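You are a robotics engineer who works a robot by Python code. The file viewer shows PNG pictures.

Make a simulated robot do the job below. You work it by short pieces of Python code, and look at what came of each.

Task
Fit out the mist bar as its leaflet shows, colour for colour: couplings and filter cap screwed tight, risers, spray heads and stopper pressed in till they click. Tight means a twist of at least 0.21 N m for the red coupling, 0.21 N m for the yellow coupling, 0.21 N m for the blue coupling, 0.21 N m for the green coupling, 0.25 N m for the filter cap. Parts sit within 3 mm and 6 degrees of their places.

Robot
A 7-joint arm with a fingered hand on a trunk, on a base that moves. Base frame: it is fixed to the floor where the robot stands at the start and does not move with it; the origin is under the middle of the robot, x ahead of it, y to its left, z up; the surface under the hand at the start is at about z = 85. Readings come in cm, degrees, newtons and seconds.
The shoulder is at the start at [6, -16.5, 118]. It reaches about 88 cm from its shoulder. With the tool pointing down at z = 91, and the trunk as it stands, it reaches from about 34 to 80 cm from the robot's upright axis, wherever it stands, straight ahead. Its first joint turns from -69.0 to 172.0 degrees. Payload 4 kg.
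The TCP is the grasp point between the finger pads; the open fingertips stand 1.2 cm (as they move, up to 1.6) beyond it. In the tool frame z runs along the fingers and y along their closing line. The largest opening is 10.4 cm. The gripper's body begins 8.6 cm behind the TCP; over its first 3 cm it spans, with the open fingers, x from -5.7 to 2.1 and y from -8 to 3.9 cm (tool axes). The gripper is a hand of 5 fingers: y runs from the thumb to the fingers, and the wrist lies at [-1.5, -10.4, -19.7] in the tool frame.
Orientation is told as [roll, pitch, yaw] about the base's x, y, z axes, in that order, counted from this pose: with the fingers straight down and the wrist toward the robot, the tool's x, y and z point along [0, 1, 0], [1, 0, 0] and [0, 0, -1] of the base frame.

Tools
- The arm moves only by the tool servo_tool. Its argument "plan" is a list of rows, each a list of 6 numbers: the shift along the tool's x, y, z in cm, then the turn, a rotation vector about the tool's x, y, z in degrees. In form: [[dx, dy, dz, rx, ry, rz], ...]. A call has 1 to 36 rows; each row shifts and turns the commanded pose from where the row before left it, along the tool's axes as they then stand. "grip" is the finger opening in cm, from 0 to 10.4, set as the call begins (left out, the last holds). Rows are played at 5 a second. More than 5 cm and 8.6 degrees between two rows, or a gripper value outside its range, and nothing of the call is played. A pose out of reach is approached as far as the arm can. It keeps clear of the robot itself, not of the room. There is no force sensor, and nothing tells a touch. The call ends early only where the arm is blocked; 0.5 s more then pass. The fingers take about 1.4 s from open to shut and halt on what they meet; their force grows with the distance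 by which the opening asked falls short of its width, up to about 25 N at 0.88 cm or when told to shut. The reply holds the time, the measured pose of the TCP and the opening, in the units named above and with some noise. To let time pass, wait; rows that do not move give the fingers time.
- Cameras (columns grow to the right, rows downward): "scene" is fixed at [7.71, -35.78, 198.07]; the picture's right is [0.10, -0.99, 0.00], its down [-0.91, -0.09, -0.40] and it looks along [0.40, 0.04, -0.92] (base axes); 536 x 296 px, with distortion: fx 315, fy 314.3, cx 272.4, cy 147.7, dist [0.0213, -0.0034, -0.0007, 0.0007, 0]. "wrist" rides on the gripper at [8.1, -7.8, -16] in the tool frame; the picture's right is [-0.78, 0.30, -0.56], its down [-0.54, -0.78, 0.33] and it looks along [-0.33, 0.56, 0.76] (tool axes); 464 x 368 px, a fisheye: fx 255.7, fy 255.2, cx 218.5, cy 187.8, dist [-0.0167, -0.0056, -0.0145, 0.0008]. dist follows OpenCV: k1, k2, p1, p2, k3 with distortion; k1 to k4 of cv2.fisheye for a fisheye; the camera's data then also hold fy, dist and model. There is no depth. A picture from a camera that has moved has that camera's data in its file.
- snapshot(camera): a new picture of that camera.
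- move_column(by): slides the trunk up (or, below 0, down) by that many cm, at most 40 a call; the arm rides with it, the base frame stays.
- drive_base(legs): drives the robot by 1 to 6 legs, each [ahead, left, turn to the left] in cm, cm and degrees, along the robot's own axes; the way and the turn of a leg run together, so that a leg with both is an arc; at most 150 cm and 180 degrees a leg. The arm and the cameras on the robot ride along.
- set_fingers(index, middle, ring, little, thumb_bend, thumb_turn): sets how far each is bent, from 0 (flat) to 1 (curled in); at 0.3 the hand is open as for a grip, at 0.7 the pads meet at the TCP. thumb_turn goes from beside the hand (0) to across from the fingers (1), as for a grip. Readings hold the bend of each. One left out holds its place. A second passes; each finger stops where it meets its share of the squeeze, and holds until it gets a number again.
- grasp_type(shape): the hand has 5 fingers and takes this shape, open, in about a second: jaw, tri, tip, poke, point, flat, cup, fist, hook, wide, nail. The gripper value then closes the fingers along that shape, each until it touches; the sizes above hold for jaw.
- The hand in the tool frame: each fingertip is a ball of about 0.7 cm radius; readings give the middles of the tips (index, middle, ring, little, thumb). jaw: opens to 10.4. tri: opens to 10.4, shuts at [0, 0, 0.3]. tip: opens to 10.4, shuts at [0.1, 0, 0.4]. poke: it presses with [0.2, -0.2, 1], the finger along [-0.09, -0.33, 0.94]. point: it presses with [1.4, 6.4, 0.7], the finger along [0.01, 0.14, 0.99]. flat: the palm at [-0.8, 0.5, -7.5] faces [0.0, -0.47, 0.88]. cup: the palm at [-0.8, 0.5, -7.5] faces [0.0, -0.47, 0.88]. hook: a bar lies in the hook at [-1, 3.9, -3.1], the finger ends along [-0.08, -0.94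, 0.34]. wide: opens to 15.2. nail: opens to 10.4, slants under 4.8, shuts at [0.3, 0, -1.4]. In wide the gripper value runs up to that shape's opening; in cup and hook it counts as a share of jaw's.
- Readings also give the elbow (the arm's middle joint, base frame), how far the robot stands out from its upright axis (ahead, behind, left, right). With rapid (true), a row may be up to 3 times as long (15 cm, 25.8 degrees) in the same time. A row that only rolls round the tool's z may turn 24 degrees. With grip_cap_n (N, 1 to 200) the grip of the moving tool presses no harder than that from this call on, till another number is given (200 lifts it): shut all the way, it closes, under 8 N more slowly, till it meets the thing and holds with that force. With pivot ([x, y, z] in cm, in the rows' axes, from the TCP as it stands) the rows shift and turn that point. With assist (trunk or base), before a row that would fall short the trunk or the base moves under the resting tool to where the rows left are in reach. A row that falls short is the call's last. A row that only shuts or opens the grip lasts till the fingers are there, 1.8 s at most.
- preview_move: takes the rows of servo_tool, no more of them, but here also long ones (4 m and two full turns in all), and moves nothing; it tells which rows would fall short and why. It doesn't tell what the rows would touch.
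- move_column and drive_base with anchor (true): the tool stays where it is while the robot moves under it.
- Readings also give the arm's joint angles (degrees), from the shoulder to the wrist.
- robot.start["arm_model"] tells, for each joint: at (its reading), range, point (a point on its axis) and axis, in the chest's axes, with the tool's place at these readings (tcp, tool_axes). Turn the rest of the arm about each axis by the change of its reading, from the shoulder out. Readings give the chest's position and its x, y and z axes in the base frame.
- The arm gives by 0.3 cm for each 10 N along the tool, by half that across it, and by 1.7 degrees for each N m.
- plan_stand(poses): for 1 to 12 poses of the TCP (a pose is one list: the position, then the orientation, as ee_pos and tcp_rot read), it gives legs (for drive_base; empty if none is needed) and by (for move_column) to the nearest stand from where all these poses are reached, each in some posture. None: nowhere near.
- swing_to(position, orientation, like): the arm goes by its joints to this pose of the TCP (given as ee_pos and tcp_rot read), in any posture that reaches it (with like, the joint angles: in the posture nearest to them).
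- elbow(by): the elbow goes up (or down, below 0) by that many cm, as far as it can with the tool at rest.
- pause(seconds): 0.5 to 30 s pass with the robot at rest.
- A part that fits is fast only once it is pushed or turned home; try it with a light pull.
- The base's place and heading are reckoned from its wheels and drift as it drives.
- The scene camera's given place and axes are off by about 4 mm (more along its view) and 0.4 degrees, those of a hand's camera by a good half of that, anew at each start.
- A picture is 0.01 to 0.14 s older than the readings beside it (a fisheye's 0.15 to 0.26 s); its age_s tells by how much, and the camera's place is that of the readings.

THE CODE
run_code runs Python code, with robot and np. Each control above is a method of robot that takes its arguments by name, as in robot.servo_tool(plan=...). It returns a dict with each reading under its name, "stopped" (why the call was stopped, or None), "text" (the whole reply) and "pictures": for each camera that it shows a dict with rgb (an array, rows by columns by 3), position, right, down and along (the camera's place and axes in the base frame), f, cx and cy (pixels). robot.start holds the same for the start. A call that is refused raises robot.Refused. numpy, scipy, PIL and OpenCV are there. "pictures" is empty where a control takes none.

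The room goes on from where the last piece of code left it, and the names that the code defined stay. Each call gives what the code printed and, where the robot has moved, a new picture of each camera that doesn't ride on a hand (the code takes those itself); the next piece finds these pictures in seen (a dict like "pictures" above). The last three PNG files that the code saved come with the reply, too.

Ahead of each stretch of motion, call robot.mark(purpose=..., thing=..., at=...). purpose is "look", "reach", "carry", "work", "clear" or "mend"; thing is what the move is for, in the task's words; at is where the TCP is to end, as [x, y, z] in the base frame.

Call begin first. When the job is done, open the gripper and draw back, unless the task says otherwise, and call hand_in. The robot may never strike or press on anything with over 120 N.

Request:
begin()

```text
The code runs in /workdir/runs/start0.
t: 0.0
ee_pos: [62.36, 4.31, 121.69]
tcp_rot: [0.1, -0.1, 0.1]
width: 10.37
shape: jaw
bend: [0.3, 0.3, 0.3, 0.3, 0.3, 0.97]
fingertips: [[0.64, 5.82, 0.3], [-1.1, 5.9, 0.41], [-2.78, 5.92, -0.06], [-4.33, 5.68, -1.92], [-0.02, -5.84, 0.22]]
joint angles: [111.6, 15.1, -81.0, 75.1, -105.7, 90.6, -121.3]
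elbow: [36.86, -23.61, 130.36]
trunk travel left (down, up): [-67.5, 23.5]
robot x, y, heading: [-0.19, -0.47, -0.1]
stands out: [70.1, 24.0, 24.0, 30.8]
chest position: [0.38, -0.16, 118.0]
chest axes: [[1.0, 0.0, -0.0031], [0.0, 1.0, 0.0014], [0.0031, -0.0014, 1.0]]
at 0 s; pictures: scene
```

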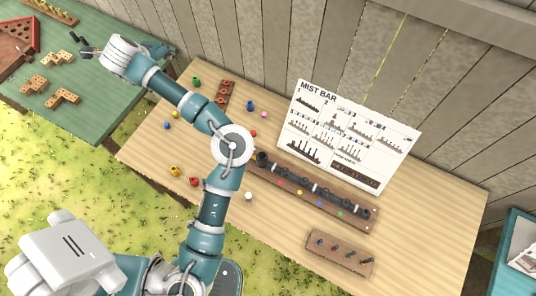

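```python
from PIL import Image
import cv2, os, json
print(os.getcwd())
print(robot.start.keys())
print(robot.start['arm_model'])
s=robot.start['pictures']['scene']
print({k:v for k,v in s.items() if k!='rgb'})
def save(img,name,scale=1,crop=None):
    a=img
    if crop: a=a[crop[1]:crop[3],crop[0]:crop[2]]
    if scale!=1: a=cv2.resize(a,None,fx=scale,fy=scale,interpolation=cv2.INTER_CUBIC)
    Image.fromarray(a).save(name)
save(s['rgb'],'s0.png',3)
w=robot.snapshot(camera='wrist')
print(w['text'])
wp=w['pictures']['wrist']
print({k:v for k,v in wp.items() if k!='rgb'})
save(wp['rgb'],'w0.png',2)
save(s['rgb'],'s1.png',7,(265,70,430,205))
```

```text
/workdir/runs/start0
dict_keys(['stopped', 'text', 't', 'ee_pos', 'tcp_rot', 'width', 'shape', 'bend', 'fingertips', 'joint angles', 'elbow', 'trunk travel left (down, up)', 'robot x, y, heading', 'stands out', 'chest position', 'chest axes', 'pictures', 'arm_model'])
{'at': [111.57, 15.11, -81.03, 75.07, -105.73, 90.65, -121.33], 'range': [[-66.0, 170.0], [-23.0, 147.0], [-147.0, 147.0], [2.0, 144.0], [-164.0, 164.0], [-115.0, 115.0], [-172.0, 172.0]], 'point': [[5.63, -9.34, 0.02], [5.63, -16.34, 0.03], [14.77, -19.0, 3.68], [36.48, -23.28, 12.68], [42.28, -15.52, 16.56], [51.12, 3.07, 23.59], [54.46, 3.07, 19.22]], 'axis': [[0.0, -1.0, 0.0014], [0.3705, -0.0013, -0.9288], [0.8967, -0.2602, 0.3581], [-0.4037, -0.1492, 0.9026], [0.4064, 0.8547, 0.3231], [-0.6795, 0.5191, -0.5184], [0.6062, -0.0008, -0.7953]], 'slides': [False, False, False, False, False, False, False], 'tcp': [61.68, 4.55, 3.92], 'tool_axes': [[-0.0003, 1.0, -0.0012], [1.0, 0.0003, 0.0055], [0.0055, -0.0012, -1.0]]}
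{'position': array([  7.71, -35.78, 198.07]), 'right': array([ 0.1024, -0.9947,  0.    ]), 'down': array([-0.9102, -0.0937, -0.4033]), 'along': array([ 0.4012,  0.0413, -0.9151]), 'f': 315.0, 'cx': 272.4, 'cy': 147.7, 'fy': 314.3, 'dist': array([ 0.0213, -0.0034, -0.0007,  0.0007,  0.    ]), 'model': 'radial', 'age_s': 0.116}
taken
{'position': array([ 54.73,  12.23, 137.62]), 'right': array([ 0.2962, -0.777 ,  0.5555]), 'down': array([-0.7768, -0.5343, -0.333 ]), 'along': array([ 0.5556, -0.3329, -0.7619]), 'f': 255.7, 'cx': 218.5, 'cy': 187.8, 'fy': 255.2, 'dist': array([-0.0167, -0.0056, -0.0145,  0.0008]), 'model': 'fisheye', 'age_s': 0.216}
at 0 s; pictures: s0.png, w0.png, s1.png
```

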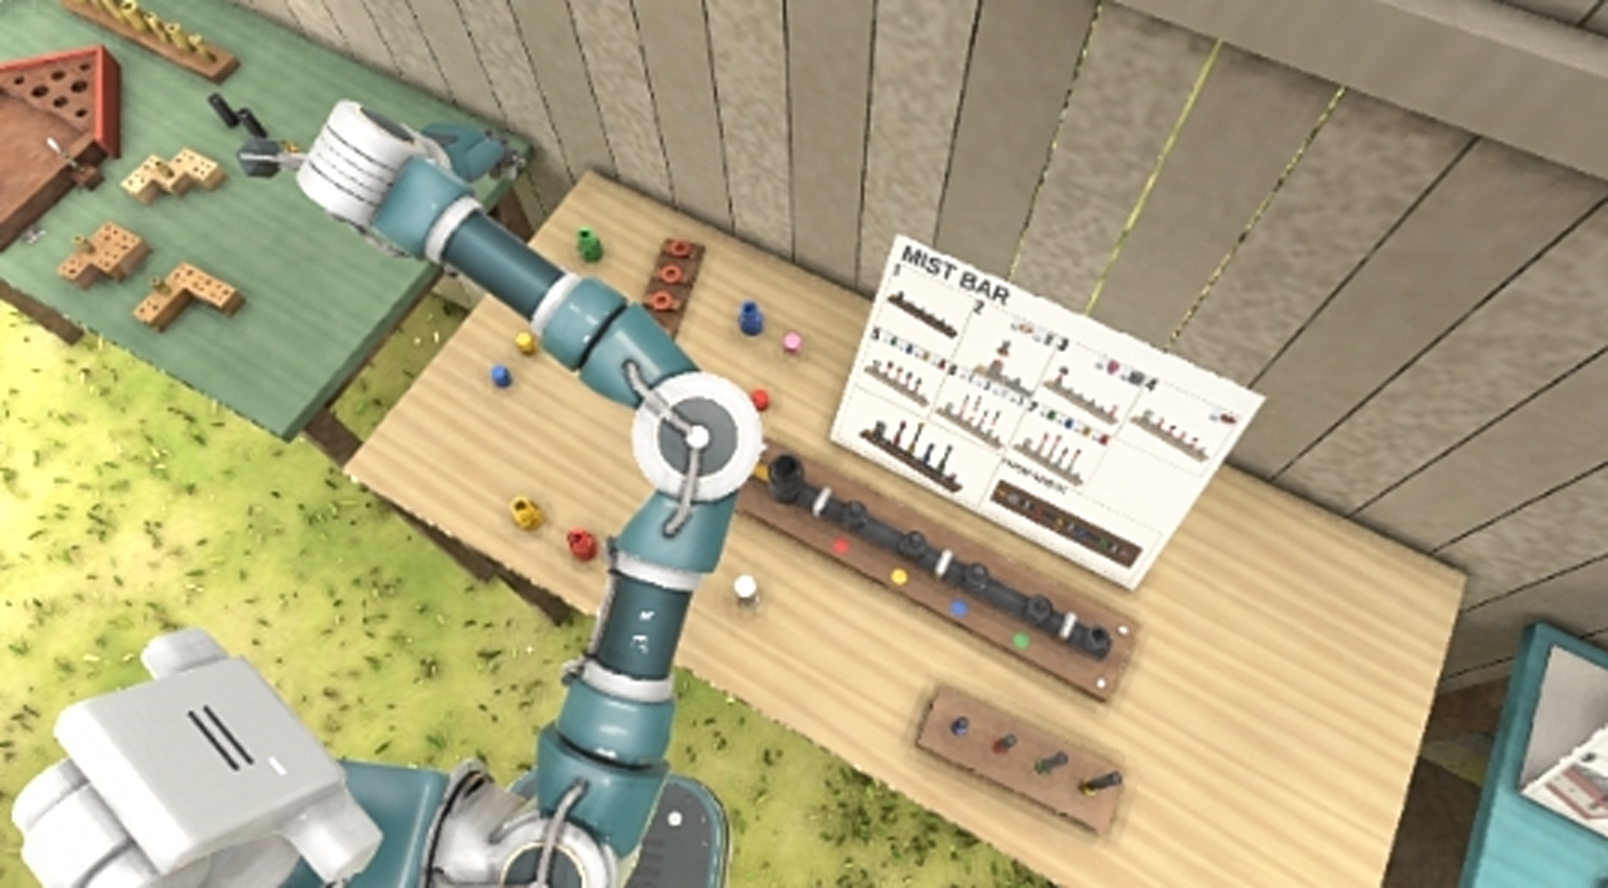

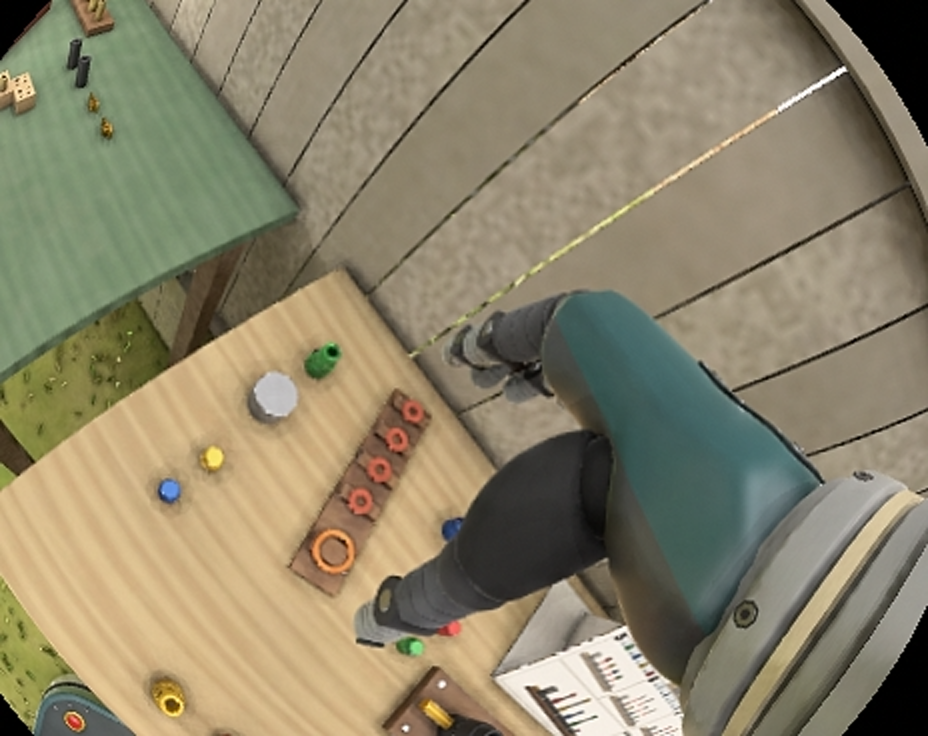

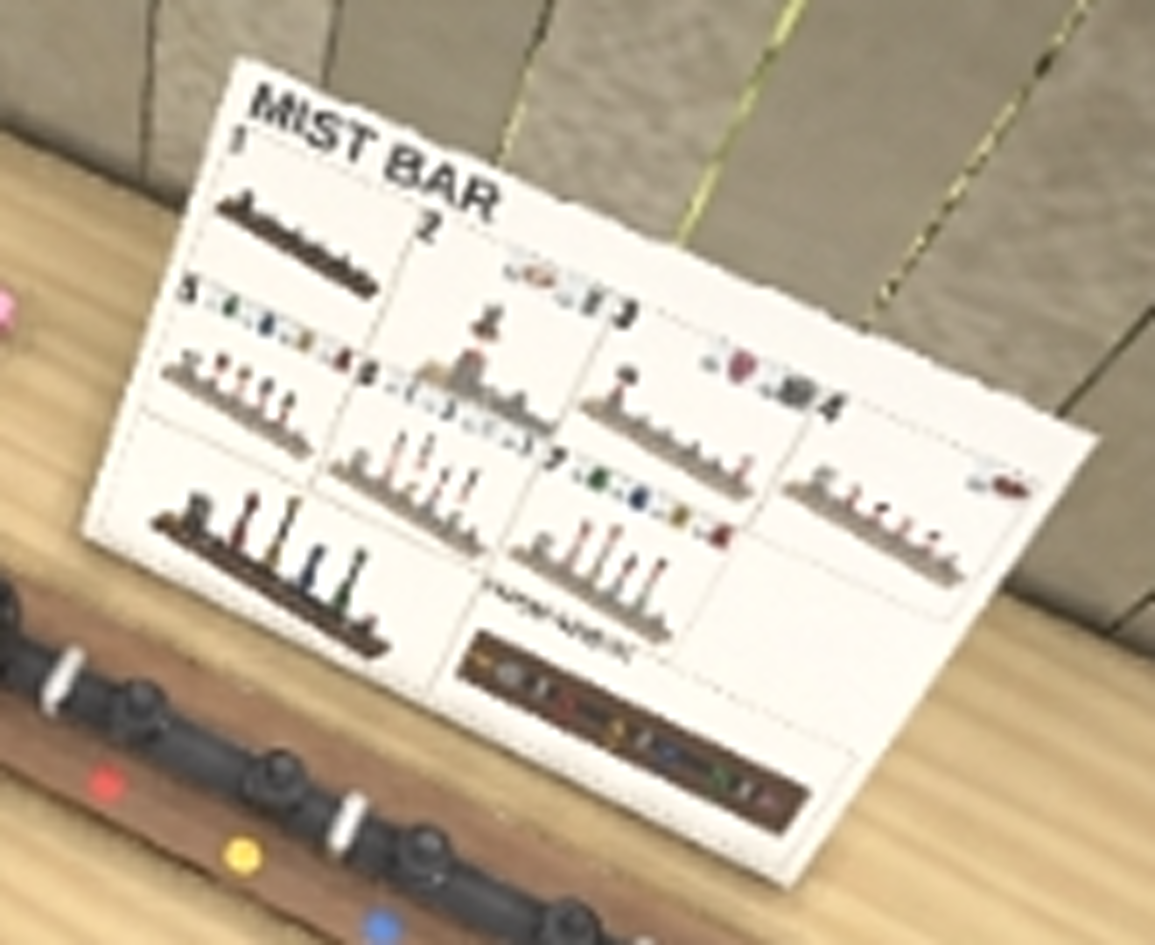

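```python
from scipy.spatial.transform import Rotation as Rot
import time, pickle
R0=np.array([[0,1,0],[1,0,0],[0,0,-1]],float).T
def rpy2R(rpy): return Rot.from_euler('xyz',rpy,degrees=True).as_matrix()@R0
def R2rpy(R): return Rot.from_matrix(R@R0.T).as_euler('xyz',degrees=True)
def camR(c):
    M=np.array([c['right'],c['down'],c['along']],float)
    U,_,Vt=np.linalg.svd(M); return U@Vt
def proj(c,P):
    P=np.asarray(P,float); sh=P.shape[:-1]
    X=(P.reshape(-1,3)-c['position'])@camR(c).T
    d=c['dist']
    if c['model']=='fisheye':
        r=np.hypot(X[:,0],X[:,1]); th=np.arctan2(r,X[:,2])
        thd=th*(1+d[0]*th**2+d[1]*th**4+d[2]*th**6+d[3]*th**8)
        k=thd/np.maximum(r,1e-9); x=X[:,0]*k; y=X[:,1]*k
        bad=th>1.35; x[bad]=99
    else:
        x0=X[:,0]/X[:,2]; y0=X[:,1]/X[:,2]; r2=x0**2+y0**2
        k=1+d[0]*r2+d[1]*r2**2+d[4]*r2**3
        x=x0*k+2*d[2]*x0*y0+d[3]*(r2+2*x0**2); y=y0*k+d[2]*(r2+2*y0**2)+2*d[3]*x0*y0
    return np.stack([c['f']*x+c['cx'],c['fy']*y+c['cy']],-1).reshape(sh+(2,))
def ray(c,uv):
    uv=np.asarray(uv,float); sh=uv.shape[:-1]; uv=uv.reshape(-1,2)
    x=(uv[:,0]-c['cx'])/c['f']; y=(uv[:,1]-c['cy'])/c['fy']; d=c['dist']
    if c['model']=='fisheye':
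        thd=np.hypot(x,y); th=thd.copy()
        for _ in range(20):
            f=th*(1+d[0]*th**2+d[1]*th**4+d[2]*th**6+d[3]*th**8)-thd
            df=1+3*d[0]*th**2+5*d[1]*th**4+7*d[2]*th**6+9*d[3]*th**8
            th=th-f/df
        k=np.sin(th)/np.maximum(thd,1e-9); D=np.stack([x*k,y*k,np.cos(th)],-1)
    else:
        K=np.array([[c['f'],0,c['cx']],[0,c['fy'],c['cy']],[0,0,1]])
        p=cv2.undistortPoints(uv.reshape(-1,1,2),K,np.array(d)).reshape(-1,2)
        D=np.c_[p,np.ones(len(p))]; D/=np.linalg.norm(D,axis=1)[:,None]
    return (D@camR(c)).reshape(sh+(3,))
def onz(c,uv,z):
    D=ray(c,uv); t=(z-c['position'][2])/D[...,2]
    return c['position']+D*t[...,None]
def tri(obs):
    A=np.zeros((3,3)); b=np.zeros(3)
    for c,uv in obs:
        d=ray(c,uv); M=np.eye(3)-np.outer(d,d); A+=M; b+=M@c['position']
    P=np.linalg.solve(A,b)
    return P,[np.round(proj(c,P)-np.array(uv),2) for c,uv in obs]
def ortho(c,xr,yr,z,ppc=10,grid=5,img=None):
    # picture up = +x, picture left = +y
    xs=np.arange(xr[1],xr[0],-1/ppc); ys=np.arange(yr[1],yr[0],-1/ppc)
    X,Y=np.meshgrid(xs,ys,indexing='ij')
    uv=proj(c,np.stack([X,Y,np.full_like(X,z)],-1)).astype(np.float32)
    o=cv2.remap(c['rgb'] if img is None else img,uv[...,0],uv[...,1],cv2.INTER_CUBIC)
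    o=np.ascontiguousarray(o)
    if grid:
        for x in np.arange(np.ceil(xr[0]/grid)*grid,xr[1],grid):
            r=int(round((xr[1]-x)*ppc)); cv2.putText(o,'%g'%x,(2,r+4),0,0.4,(0,0,255),1)
            for y in np.arange(np.ceil(yr[0]/grid)*grid,yr[1],grid):
                cc=int(round((yr[1]-y)*ppc)); cv2.drawMarker(o,(cc,r),(0,255,255),cv2.MARKER_CROSS,5,1)
        for y in np.arange(np.ceil(yr[0]/grid)*grid,yr[1],grid):
            cc=int(round((yr[1]-y)*ppc)); cv2.putText(o,'%g'%y,(cc-10,12),0,0.4,(0,0,255),1)
    return o
def snap(cam,n=1):
    ps=[robot.snapshot(camera=cam)['pictures'][cam] for _ in range(n)]
    c=dict(ps[0])
    if n>1:
        c['rgb']=np.clip(np.mean([p['rgb'].astype(float) for p in ps],0)+.5,0,255).astype(np.uint8)
        for k in ['position','right','down','along']: c[k]=np.mean([p[k] for p in ps],0)
    return c
S0=snap('scene',6); W0=snap('wrist',6)
save(ortho(S0,(10,90),(-100,30),85,11),'o0.png')
save(ortho(W0,(25,90),(-35,30),85,14),'o1.png')
print(robot.snapshot(camera='wrist').keys())
```

```text
dict_keys(['stopped', 'text', 'taken', 'pictures'])
at 0 s; pictures: o0.png, o1.png
```

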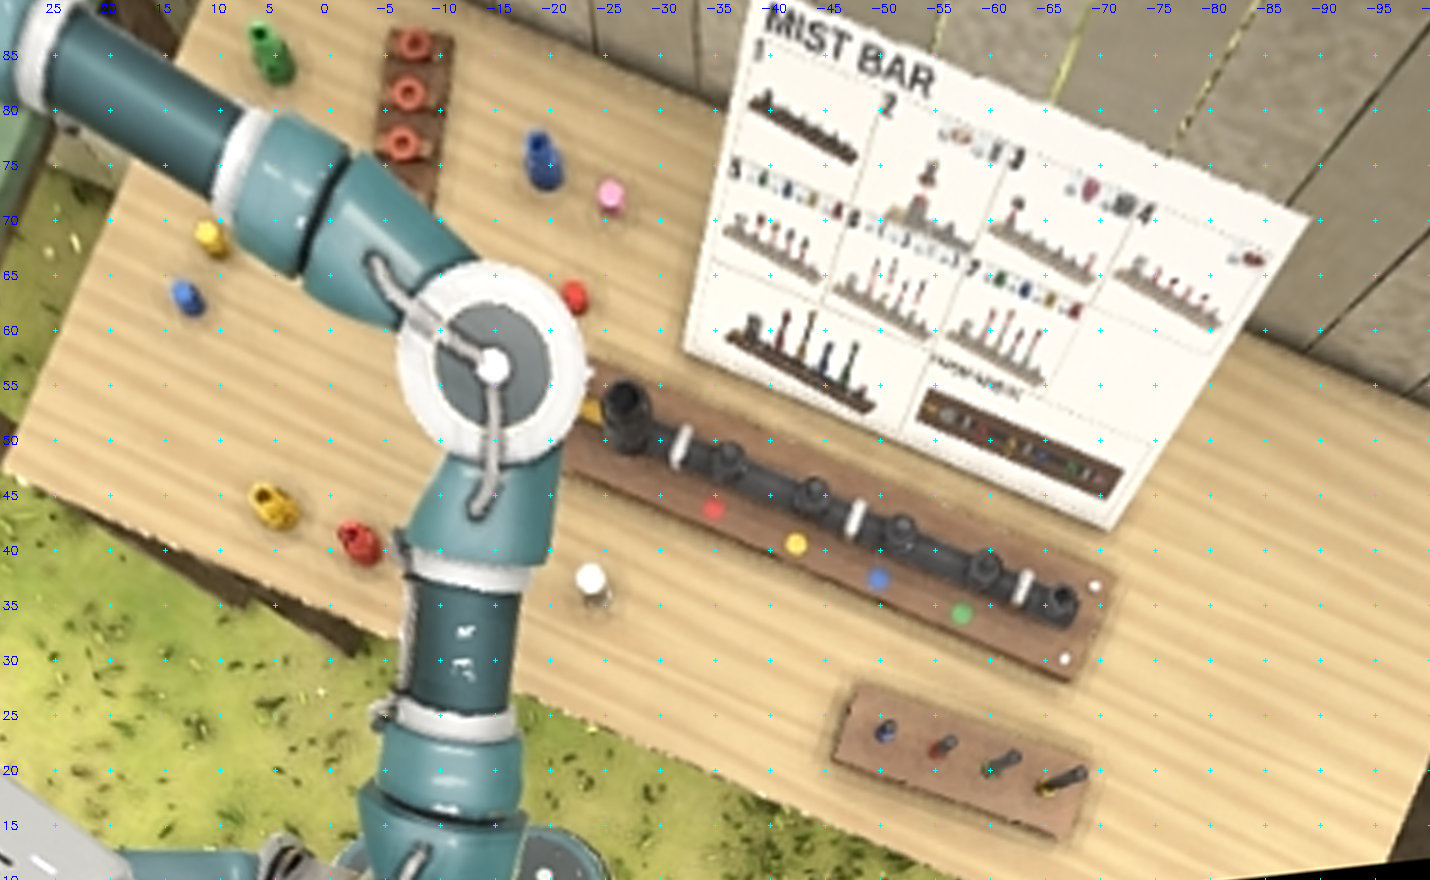

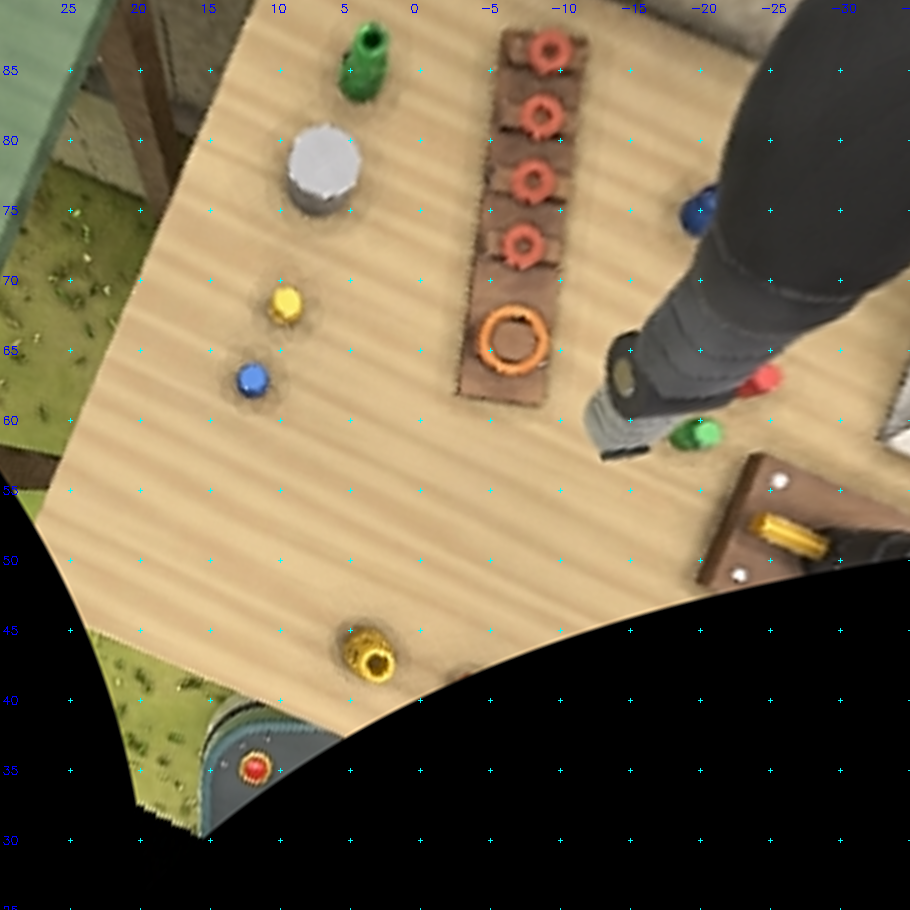

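```python
S0=snap('scene',20)
src=np.array([[240,57],[1100,437],[790,888],[82,535]],np.float32)/7+np.array([265,70])-0.43
dst=np.array([[0,0],[1400,0],[1400,990],[0,990]],np.float32)
H=cv2.getPerspectiveTransform(src.astype(np.float32),dst)
L=cv2.warpPerspective(S0['rgb'],H,(1400,990),flags=cv2.INTER_LANCZOS4)
Lf=L.astype(float); Lf=Lf+1.2*(Lf-cv2.GaussianBlur(Lf,(0,0),9))
save(np.clip((Lf-60)*1.25,0,255).astype(np.uint8),'leaf.png')
save(S0['rgb'],'s2.png',9,(235,140,390,285))
W0=snap('wrist',12)
save(W0['rgb'],'w1.png',6,(60,160,260,368))
```

```text
at 0 s; pictures: leaf.png, s2.png, w1.png
```

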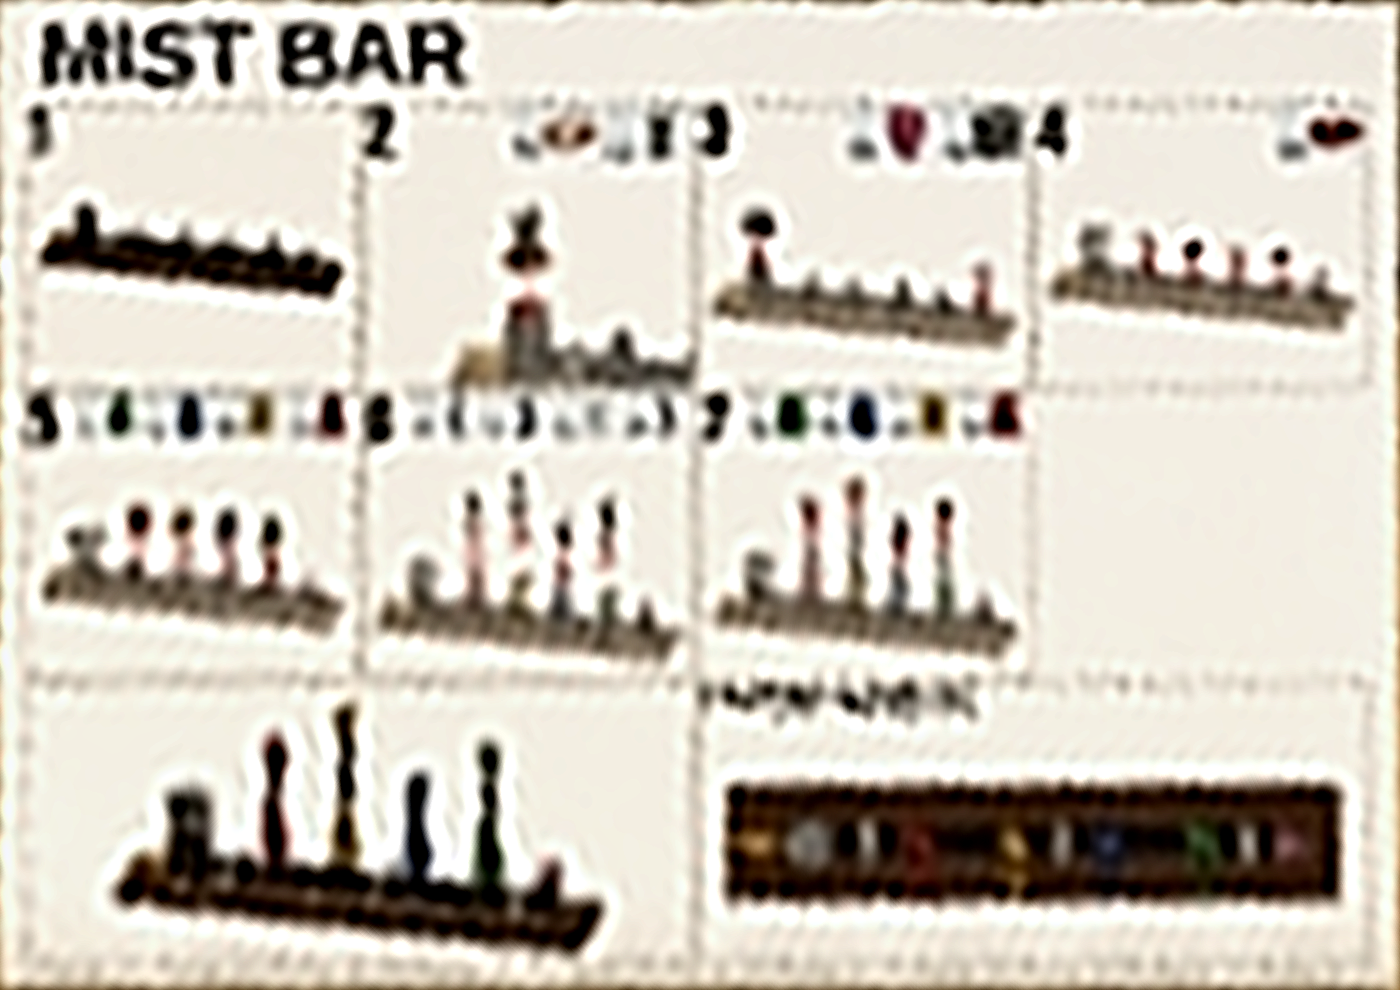

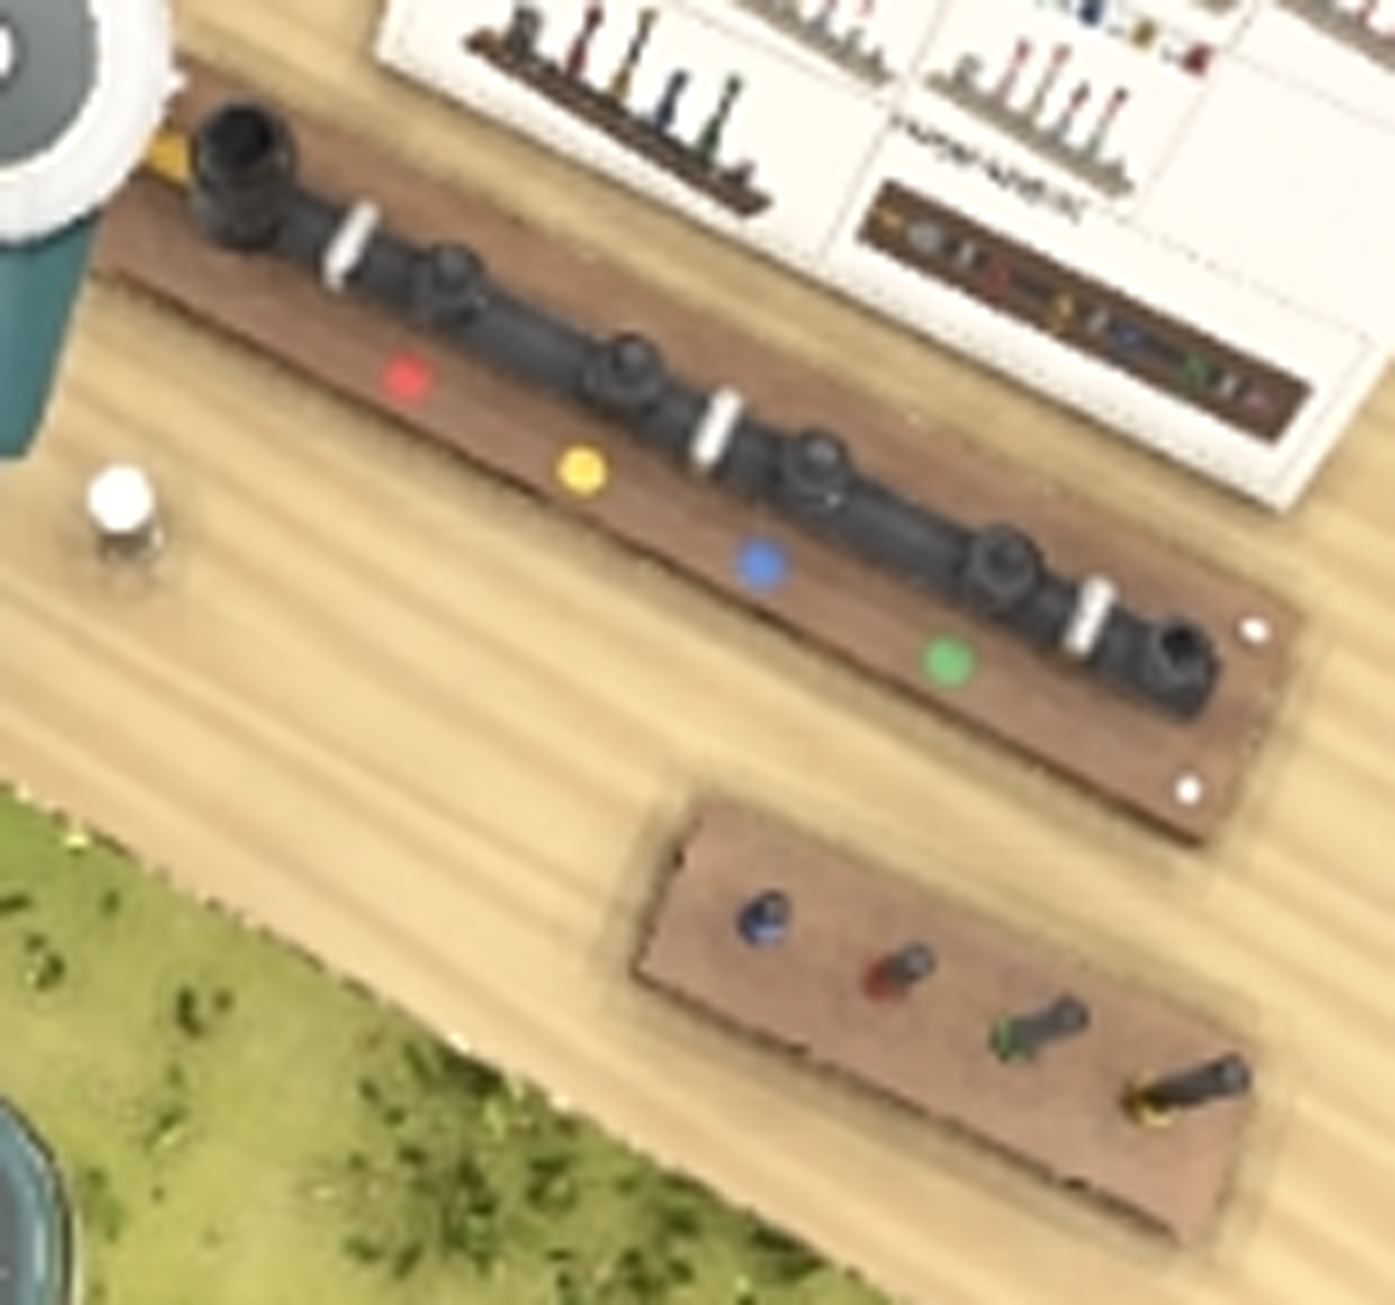

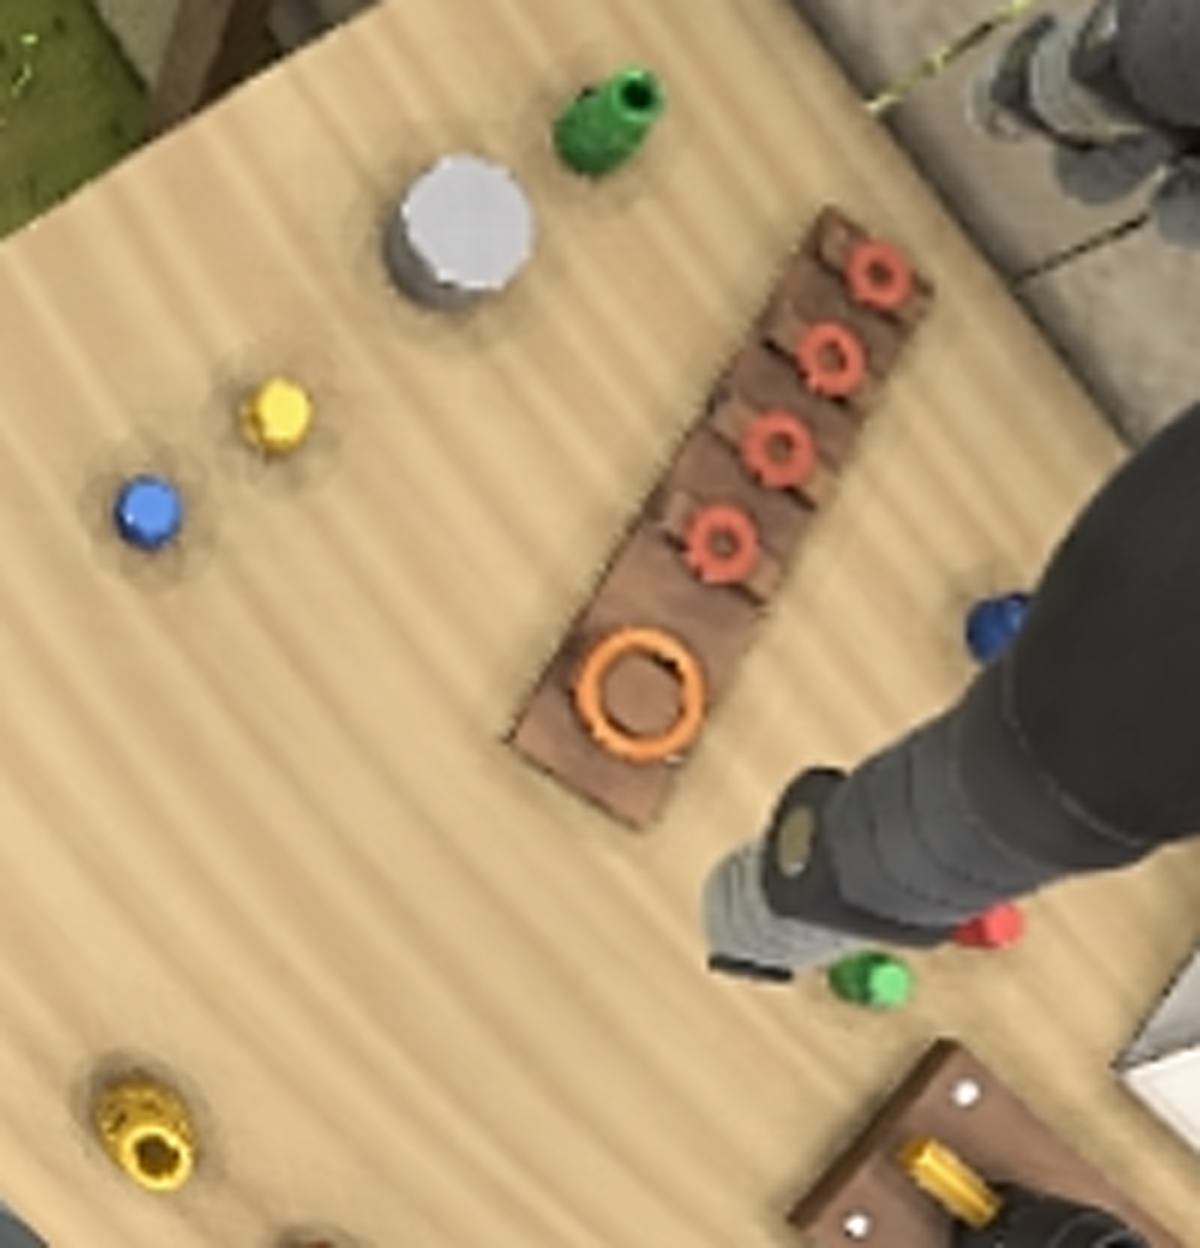

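```python
AM=robot.start['arm_model']
Q0=np.array(AM['at']); QR=np.array(AM['range']); AP=np.array(AM['point']); AX=np.array(AM['axis']); AX=AX/np.linalg.norm(AX,axis=1)[:,None]
TCP0=np.array(AM['tcp']); TA0=np.array(AM['tool_axes']).T
def rotm(a,t):
    K=np.array([[0,-a[2],a[1]],[a[2],0,-a[0]],[-a[1],a[0],0]]); return np.eye(3)+np.sin(t)*K+(1-np.cos(t))*K@K
def fk(q):
    R=np.eye(3); t=np.zeros(3); pts=[]; axs=[]
    for i in range(7):
        pts.append(R@AP[i]+t); axs.append(R@AX[i])
        Ri=rotm(AX[i],np.radians(q[i]-Q0[i])); ti=AP[i]-Ri@AP[i]
        t=R@ti+t; R=R@Ri
    return R@TCP0+t,R@TA0,np.array(pts),np.array(axs)
def ik(p,R,q0,it=100,margin=3):
    q=np.array(q0,float); mid=QR.mean(1); rg=(QR[:,1]-QR[:,0])/2
    for k in range(it):
        pp,RR,pts,axs=fk(q)
        e=np.r_[(p-pp)/30,Rot.from_matrix(R@RR.T).as_rotvec()]
        if np.linalg.norm(e)<2e-4 and k>8: break
        J=np.vstack([np.cross(axs,pp-pts).T/30,axs.T])
        Jp=J.T@np.linalg.inv(J@J.T+1e-3*np.eye(6))
        g=-0.1*((q-mid)/rg)**5 if k<it-20 else np.zeros(7)
        dq=Jp@e+(np.eye(7)-np.linalg.pinv(J)@J)@g
        m=np.abs(dq).max()
        if m>0.25: dq*=0.25/m
        q=np.clip(q+np.degrees(dq),QR[:,0]+margin,QR[:,1]-margin)
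    pp,RR,pts,axs=fk(q)
    return q,np.linalg.norm(p-pp),np.degrees(np.linalg.norm(Rot.from_matrix(R@RR.T).as_rotvec())),pts
def tochest(p,R,ch):
    Rz=Rot.from_euler('z',ch[3],degrees=True).as_matrix()
    return Rz.T@(np.array(p)-ch[:3]),Rz.T@R
def yawrange(p,ch,y0=0,q0=Q0):
    out=[]
    pc,Rc=tochest(p,rpy2R([0,0,y0]),ch); qs,e,a,_=ik(pc,Rc,q0,200)
    if e>0.2 or a>0.5: return None
    for sg in (-1,1):
        q=qs.copy(); y=y0
        while abs(y-y0)<300:
            pc,Rc=tochest(p,rpy2R([0,0,y+sg*10]),ch); q2,e,a,_=ik(pc,Rc,q,50)
            if e>0.2 or a>0.5 or np.abs(q2-q).max()>40: break
            q=q2; y+=sg*10
        out.append(y)
    return out
PTS={'bowl':(51,-27.3,92),'red':(46,-36.4,92),'green':(36.6,-59,92),'stop':(33.7,-65.7,91),'riserB':(23,-50,91),'riserY':(18.5,-63.5,95),'cG':(83.5,4,87),'cap':(77,7.3,87),'hB':(62.5,12,87),'w4':(85,-7.5,87),'oring':(65,-5.5,87),'cR':(40.3,-3.3,87),'strainer':(36,-24,89),'headY':(43,-44,104)}
t0=time.time()
for ch in [(0.38,-0.16,118,0),(0.38,-0.16,128,0),(0.38,-0.16,110,0)]:
    print(ch,{k:yawrange(v,np.array(ch)) for k,v in PTS.items()})
print(time.time()-t0)
ps=[robot.snapshot(camera='wrist') for _ in range(5)]
for p in ps: print(p['taken'],p['pictures']['wrist']['position'],p['pictures']['wrist']['along'],p['pictures']['wrist']['right'])
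```

```text
(0.38, -0.16, 118, 0) {'bowl': [-300, 20], 'red': [-300, 10], 'green': None, 'stop': None, 'riserB': None, 'riserY': None, 'cG': None, 'cap': [-10, 20], 'hB': [-60, 50], 'w4': None, 'oring': [-110, 30], 'cR': [-280, 70], 'strainer': None, 'headY': [-80, 0]}
(0.38, -0.16, 128, 0) {'bowl': [-300, 20], 'red': [-300, 10], 'green': None, 'stop': None, 'riserB': [-300, 80], 'riserY': None, 'cG': None, 'cap': None, 'hB': [-50, 50], 'w4': None, 'oring': [-90, 30], 'cR': [-300, 0], 'strainer': None, 'headY': [-300, 0]}
(0.38, -0.16, 110, 0) {'bowl': [-300, 20], 'red': [-300, 10], 'green': None, 'stop': None, 'riserB': None, 'riserY': None, 'cG': None, 'cap': [-20, 20], 'hB': [-70, 50], 'w4': None, 'oring': [-110, 30], 'cR': [-280, 60], 'strainer': None, 'headY': [-60, 0]}
5.473060607910156
 [ 54.73  12.23 137.62] [ 0.5556 -0.3329 -0.7619] [ 0.2962 -0.777   0.5555]
 [ 54.73  12.23 137.62] [ 0.5556 -0.3329 -0.7619] [ 0.2962 -0.777   0.5555]
 [ 54.73  12.23 137.62] [ 0.5556 -0.3329 -0.7619] [ 0.2962 -0.777   0.5555]
 [ 54.73  12.23 137.62] [ 0.5556 -0.3329 -0.7619] [ 0.2962 -0.777   0.5555]
 [ 54.73  12.23 137.62] [ 0.5556 -0.3329 -0.7619] [ 0.2962 -0.777   0.5555]
at 0 s; pictures: none, as the robot has not moved
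```

```python
a=robot.snapshot(camera='scene')['pictures']['scene']['rgb'].astype(float); b=robot.snapshot(camera='scene')['pictures']['scene']['rgb'].astype(float)
print('grain',np.std(a-b))
print('leg foot',onz(S0,(186,206),0),'leg top',onz(S0,(108,140),80))
poses=[[83.5,4,88,0,0,10],[85,-7.5,87,0,0,-6],[62.5,12,87,0,0,0],[40.3,-3.3,88,0,0,0],[36,-24,89,0,0,-23],[18.5,-63.5,95,0,0,-60],[33.7,-65.7,92,0,0,-50],[51,-27.3,94,0,0,0],[51,-27.3,94,0,0,-120],[36.6,-59,92,0,0,-20],[36.6,-59,92,0,0,-140],[43,-44,108,0,0,-23]]
r=robot.plan_stand(poses=poses); print(r['text'])
# wrist distance limits
for q4 in (2,5,20,60,100,144):
    q=Q0.copy(); q[3]=q4; _,_,pts,_=fk(q); print(q4,np.linalg.norm(pts[5]-pts[1]))
save(S0['rgb'],'s3.png',4,(0,120,300,296))
```

```text
grain 1.1016238245839043
leg foot [48.63495818 23.53635032  0.        ] leg top [55.9663235  37.31072115 80.        ]
legs: [[30.0, 0.0, 0.0]]
by: 20.0
2 66.05338469283956
5 66.10536599290496
20 65.68668928061226
60 59.16109505781661
100 45.51066844003356
144 24.273194704795852
at 0 s; pictures: scene, s3.png
```

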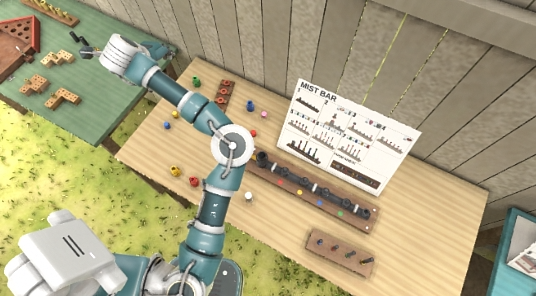

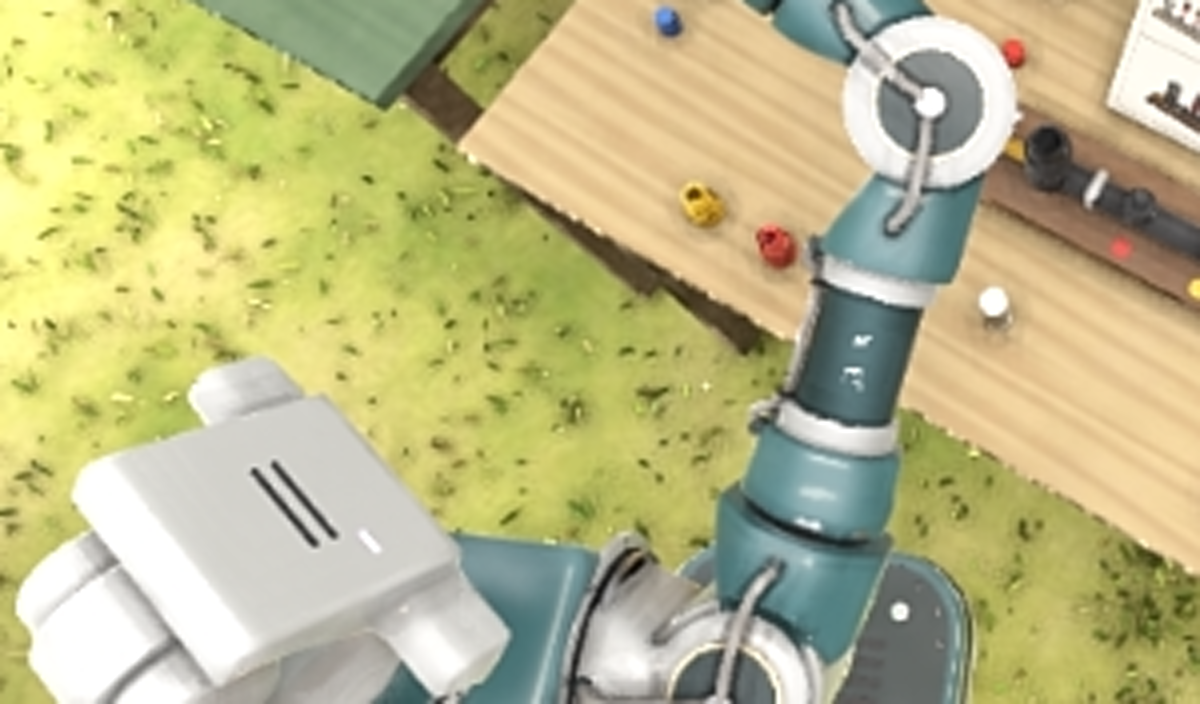

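```python
def rows_between(p0,R0_,p1,R1,n):
    rv=Rot.from_matrix(R0_.T@R1).as_rotvec(); rows=[]; p=p0; R=R0_
    for i in range(1,n+1):
        pn=p0+(p1-p0)*i/n; Rn=R0_@Rot.from_rotvec(rv*i/n).as_matrix()
        rows.append(list(R.T@(pn-p))+list(np.degrees(Rot.from_matrix(R.T@Rn).as_rotvec()))); p,R=pn,Rn
    return rows
def poses2rows(p,R,poses):
    rows=[]
    for pn,Rn in poses:
        pn=np.array(pn,float)
        rows.append([float(x) for x in list(R.T@(pn-p))+list(np.degrees(Rot.from_matrix(R.T@Rn).as_rotvec()))]); p,R=pn,Rn
    return rows
def Y(y,roll=0,pitch=0): return rpy2R([roll,pitch,y])
CP=np.array(robot.start['ee_pos']); CR=rpy2R(robot.start['tcp_rot'])
def prev(poses,shift=(0,0,0)):
    r=robot.preview_move(plan=poses2rows(CP,CR,[(np.array(p)-shift,R) for p,R in poses])); return r
r=prev([((51,-27.3,100),Y(0))]+[((51,-27.3,94),Y(y)) for y in range(0,-301,-30)],np.array([9,0,0])); print(r.keys()); print(r['text'])
rng=np.random.default_rng(0)
def feas(p,y,ch,n=4,margin=6):
    pc,Rc=tochest(p,Y(y),ch); best=None
    for k in range(n):
        q0=Q0 if k==0 else QR[:,0]+rng.random(7)*(QR[:,1]-QR[:,0])
        q,e,a,pts=ik(pc,Rc,q0,60,margin)
        if e<0.1 and a<0.3 and pts[3][2]+ch[2]>100: return q
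    return None
t0=time.time()
for ch in [(9.4,0,118,0),(9.4,0,130,0)]:
    print(ch)
    for k,v in PTS.items():
        print('%9s'%k,''.join('#' if feas(v,y,np.array(ch),3) is not None else '.' for y in range(90,-270,-30)))
print(time.time()-t0)
```

```text
dict_keys(['stopped', 'text', 'every row is in reach', 'fingertips at the last pose, as now bent (base frame)', 'pictures'])
every row is in reach
fingertips at the last pose, as now bent (base frame): [[44.2, -22.0, 93.7], [45.8, -22.7, 93.6], [47.2, -23.6, 94.0], [48.4, -24.5, 95.9], [38.9, -32.4, 93.8]]
(9.4, 0, 118, 0)
     bowl ############
      red .###.###..##
    green ###.#######.
     stop ..##########
   riserB .##....###.#
   riserY #####..####.
       cG ...##.......
      cap ######......
       hB #######....#
       w4 ..###.......
    oring .########..#
       cR #....#####..
 strainer #.......#.##
    headY ##.####.####
(9.4, 0, 130, 0)
     bowl #########.##
      red ####.#######
    green ############
     stop ####.#######
   riserB ############
   riserY ############
       cG ..##........
      cap .####.......
       hB ######.....#
       w4 ..###.......
    oring #.#######..#
       cR ###.#####.#.
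 strainer ###...###..#
    headY ########.###
14.94279170036316
at 0 s; pictures: scene
```

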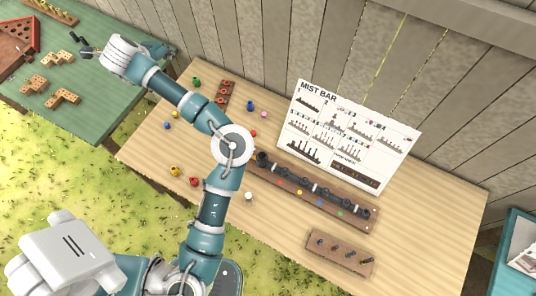

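```python
SH=AP[1].copy(); WR0=AP[5].copy(); WT=TA0.T@(WR0-TCP0)
def pk1(a,u,v):
    up=u-a*(a@u); vp=v-a*(a@v); return np.arctan2(a@np.cross(up,vp),up@vp)
def dec3(R,a1,a2,a3):
    u=a3; v=R@a3; c=a1@a2
    al=(c*(a2@u)-a1@v)/(c*c-1); be=(c*(a1@v)-a2@u)/(c*c-1); x=np.cross(a1,a2)
    g2=(1-al*al-be*be-2*al*be*c)/(x@x)
    if g2<0: return []
    out=[]
    for sg in (1,-1):
        z=al*a1+be*a2+sg*np.sqrt(g2)*x
        t2=pk1(a2,u,z); t1=pk1(a1,z,v)
        R3=(rotm(a1,t1)@rotm(a2,t2)).T@R; t3=pk1(a3,a2,R3@a2); out.append(np.degrees([t1,t2,t3]))
    return out
_q4=np.arange(6,146,0.25); _w=np.array([rotm(AX[3],np.radians(q-Q0[3]))@(WR0-AP[3])+AP[3]-SH for q in _q4]); _d=np.linalg.norm(_w,axis=1)
def wrap(q,mid): return (q-mid+180)%360-180+mid
def iks(pc,Rc,step=10):
    W=pc+Rc@WT-SH; d=np.linalg.norm(W)
    if d>_d[0] or d<_d[-1]: return []
    q4=np.interp(-d,-_d,_q4); R4=rotm(AX[3],np.radians(q4-Q0[3])); w=R4@(WR0-AP[3])+AP[3]-SH
    n=W/d; wn=w/np.linalg.norm(w); ax=np.cross(wn,n); Ra=rotm(ax/np.linalg.norm(ax),np.arccos(np.clip(wn@n,-1,1)))
    out=[]; mid=QR.mean(1)
    for psi in np.arange(0,360,step):
        Rs=rotm(n,np.radians(psi))@Ra; el=SH+Rs@(AP[3]-SH)
        for s in dec3(Rs,AX[0],AX[1],AX[2]):
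            q123=wrap(s+Q0[:3],mid[:3])
            if (q123<QR[:3,0]).any() or (q123>QR[:3,1]).any(): continue
            Rw=(Rs@R4).T@Rc@TA0.T
            for t in dec3(Rw,AX[4],AX[5],AX[6]):
                q=np.r_[q123,q4,wrap(t+Q0[4:],mid[4:])]
                m=min((q-QR[:,0]).min(),(QR[:,1]-q).min())
                if m>0: out.append((m,q,el))
    return out
def best(p,y,ch,br=1,R=None):
    pc,Rc=tochest(p,Y(y) if R is None else R,np.array(ch,float)); s=[x for x in iks(pc,Rc,15) if x[2][2]+ch[2]>104 and x[1][5]*br>0]
    return max(s,key=lambda x:x[0]) if s else None
t0=time.time()
print(' '*9,' '.join('%4d'%y for y in range(90,-270,-30)))
for ch in [(9.4,0,118,0),(9.4,0,126,0),(9.4,0,134,0)]:
    print(ch)
    for k,v in PTS.items():
        bs=[best(v,y,ch) for y in range(90,-270,-30)]
        print('%9s'%k,' '.join('%4d'%b[0] if b else '   .' for b in bs))
print(time.time()-t0)
```

```text
90   60   30    0  -30  -60  -90 -120 -150 -180 -210 -240
(9.4, 0, 118, 0)
     bowl   39   28   17    9    6   11   13    8   12   14   19   33
      red   42   33   21   11    5    6   14   17   16   17   19   29
    green   30   39   32   37   33   27   28   34   31   36   26   25
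     stop   16   31   37   38   39   38   38   37   40   39   23   12
   riserB   34   33   33   22   12    4    1    6   15   26   36   33
   riserY   24   27   24   25   36   29   24   27   36   49   41   28
       cG    .    .    0   28   16    .    .    .    .    .    .    .
      cap   16   25   26   32   22    7    .    .    .    .    .    .
       hB   35   18   32   29   21   13    6    0    .    .   19   32
       w4    .    .    8   40   32    .    .    .    .    .    .    .
    oring   50   12   36   27   29   21   20   13   14   16   26   41
       cR    8    0    .    .    2   12   21   25   27   31   27   19
 strainer   11    3    .    .    .    .    .    4   11   17   19   17
    headY   29   38   28   19   11    9   15   16   14   18   23   21
(9.4, 0, 126, 0)
     bowl   43   33   19   14   12   16   16   16   14   17   26   38
      red   47   37   26   16   11   12   15   15   14   15   20   32
    green   31   46   39   33   29   22   32   38   34   37   28   17
     stop   15   32   45   38   33   29   34   43   38   36   22   12
   riserB   33   33   33   28   17   10    8   12   21   31   38   37
   riserY   30   36   34   30   36   32   26   30   31   43   37   34
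       cG    .    .    6   23    .    .    .    .    .    .    .    .
      cap    .   28   26   28   19    .    .    .    .    .    .    .
       hB   36   17   25   27   22   13    4    .    .    .   13   29
       w4    .    .   19   36   27    .    .    .    .    .    .    .
    oring   56   14   29   20   26   26   21   17   15   17   27   43
       cR   17    8    .    2   10   14   18   21   25   37   33   26
 strainer   18   10    2    .    .    .    3   11   18   23   25   23
    headY   38   40   30   19   10    8   14   24   21   18   24   27
(9.4, 0, 134, 0)
     bowl   51   40   15   10    2   18   17   23   21   23   31   42
      red   54   45   33   19    .    9   23   18   22   22   27   38
    green   30   32   49   44   31   12   25   26   29   36   24   23
     stop    .   23   36   49   45   18   26   31   39   35   22    .
   riserB   44   41   40   36   26    6    .   21   29   39   46   47
   riserY   33   38   40   39   36   31   14   34   39   43   42   34
       cG    .    .    .    .    .    .    .    .    .    .    .    .
      cap    .   18   21   23   11    .    .    .    .    .    .    .
       hB   34   16   17   20   19   10    .    .    .    .    .   22
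       w4    .    .    .   14    .    .    .    .    .    .    .    .
    oring   53   33   22   11   23   29   21   19    .    .    8   41
       cR   27   10    .    5   12   14   15   20   28   35   43   36
 strainer   27   21   14    8    .    9   12   18   27   33   34   32
    headY   41   43   33   22   14   12   17   25   21   19   23   28
6.550389766693115
at 0 s; pictures: none, as the robot has not moved
```

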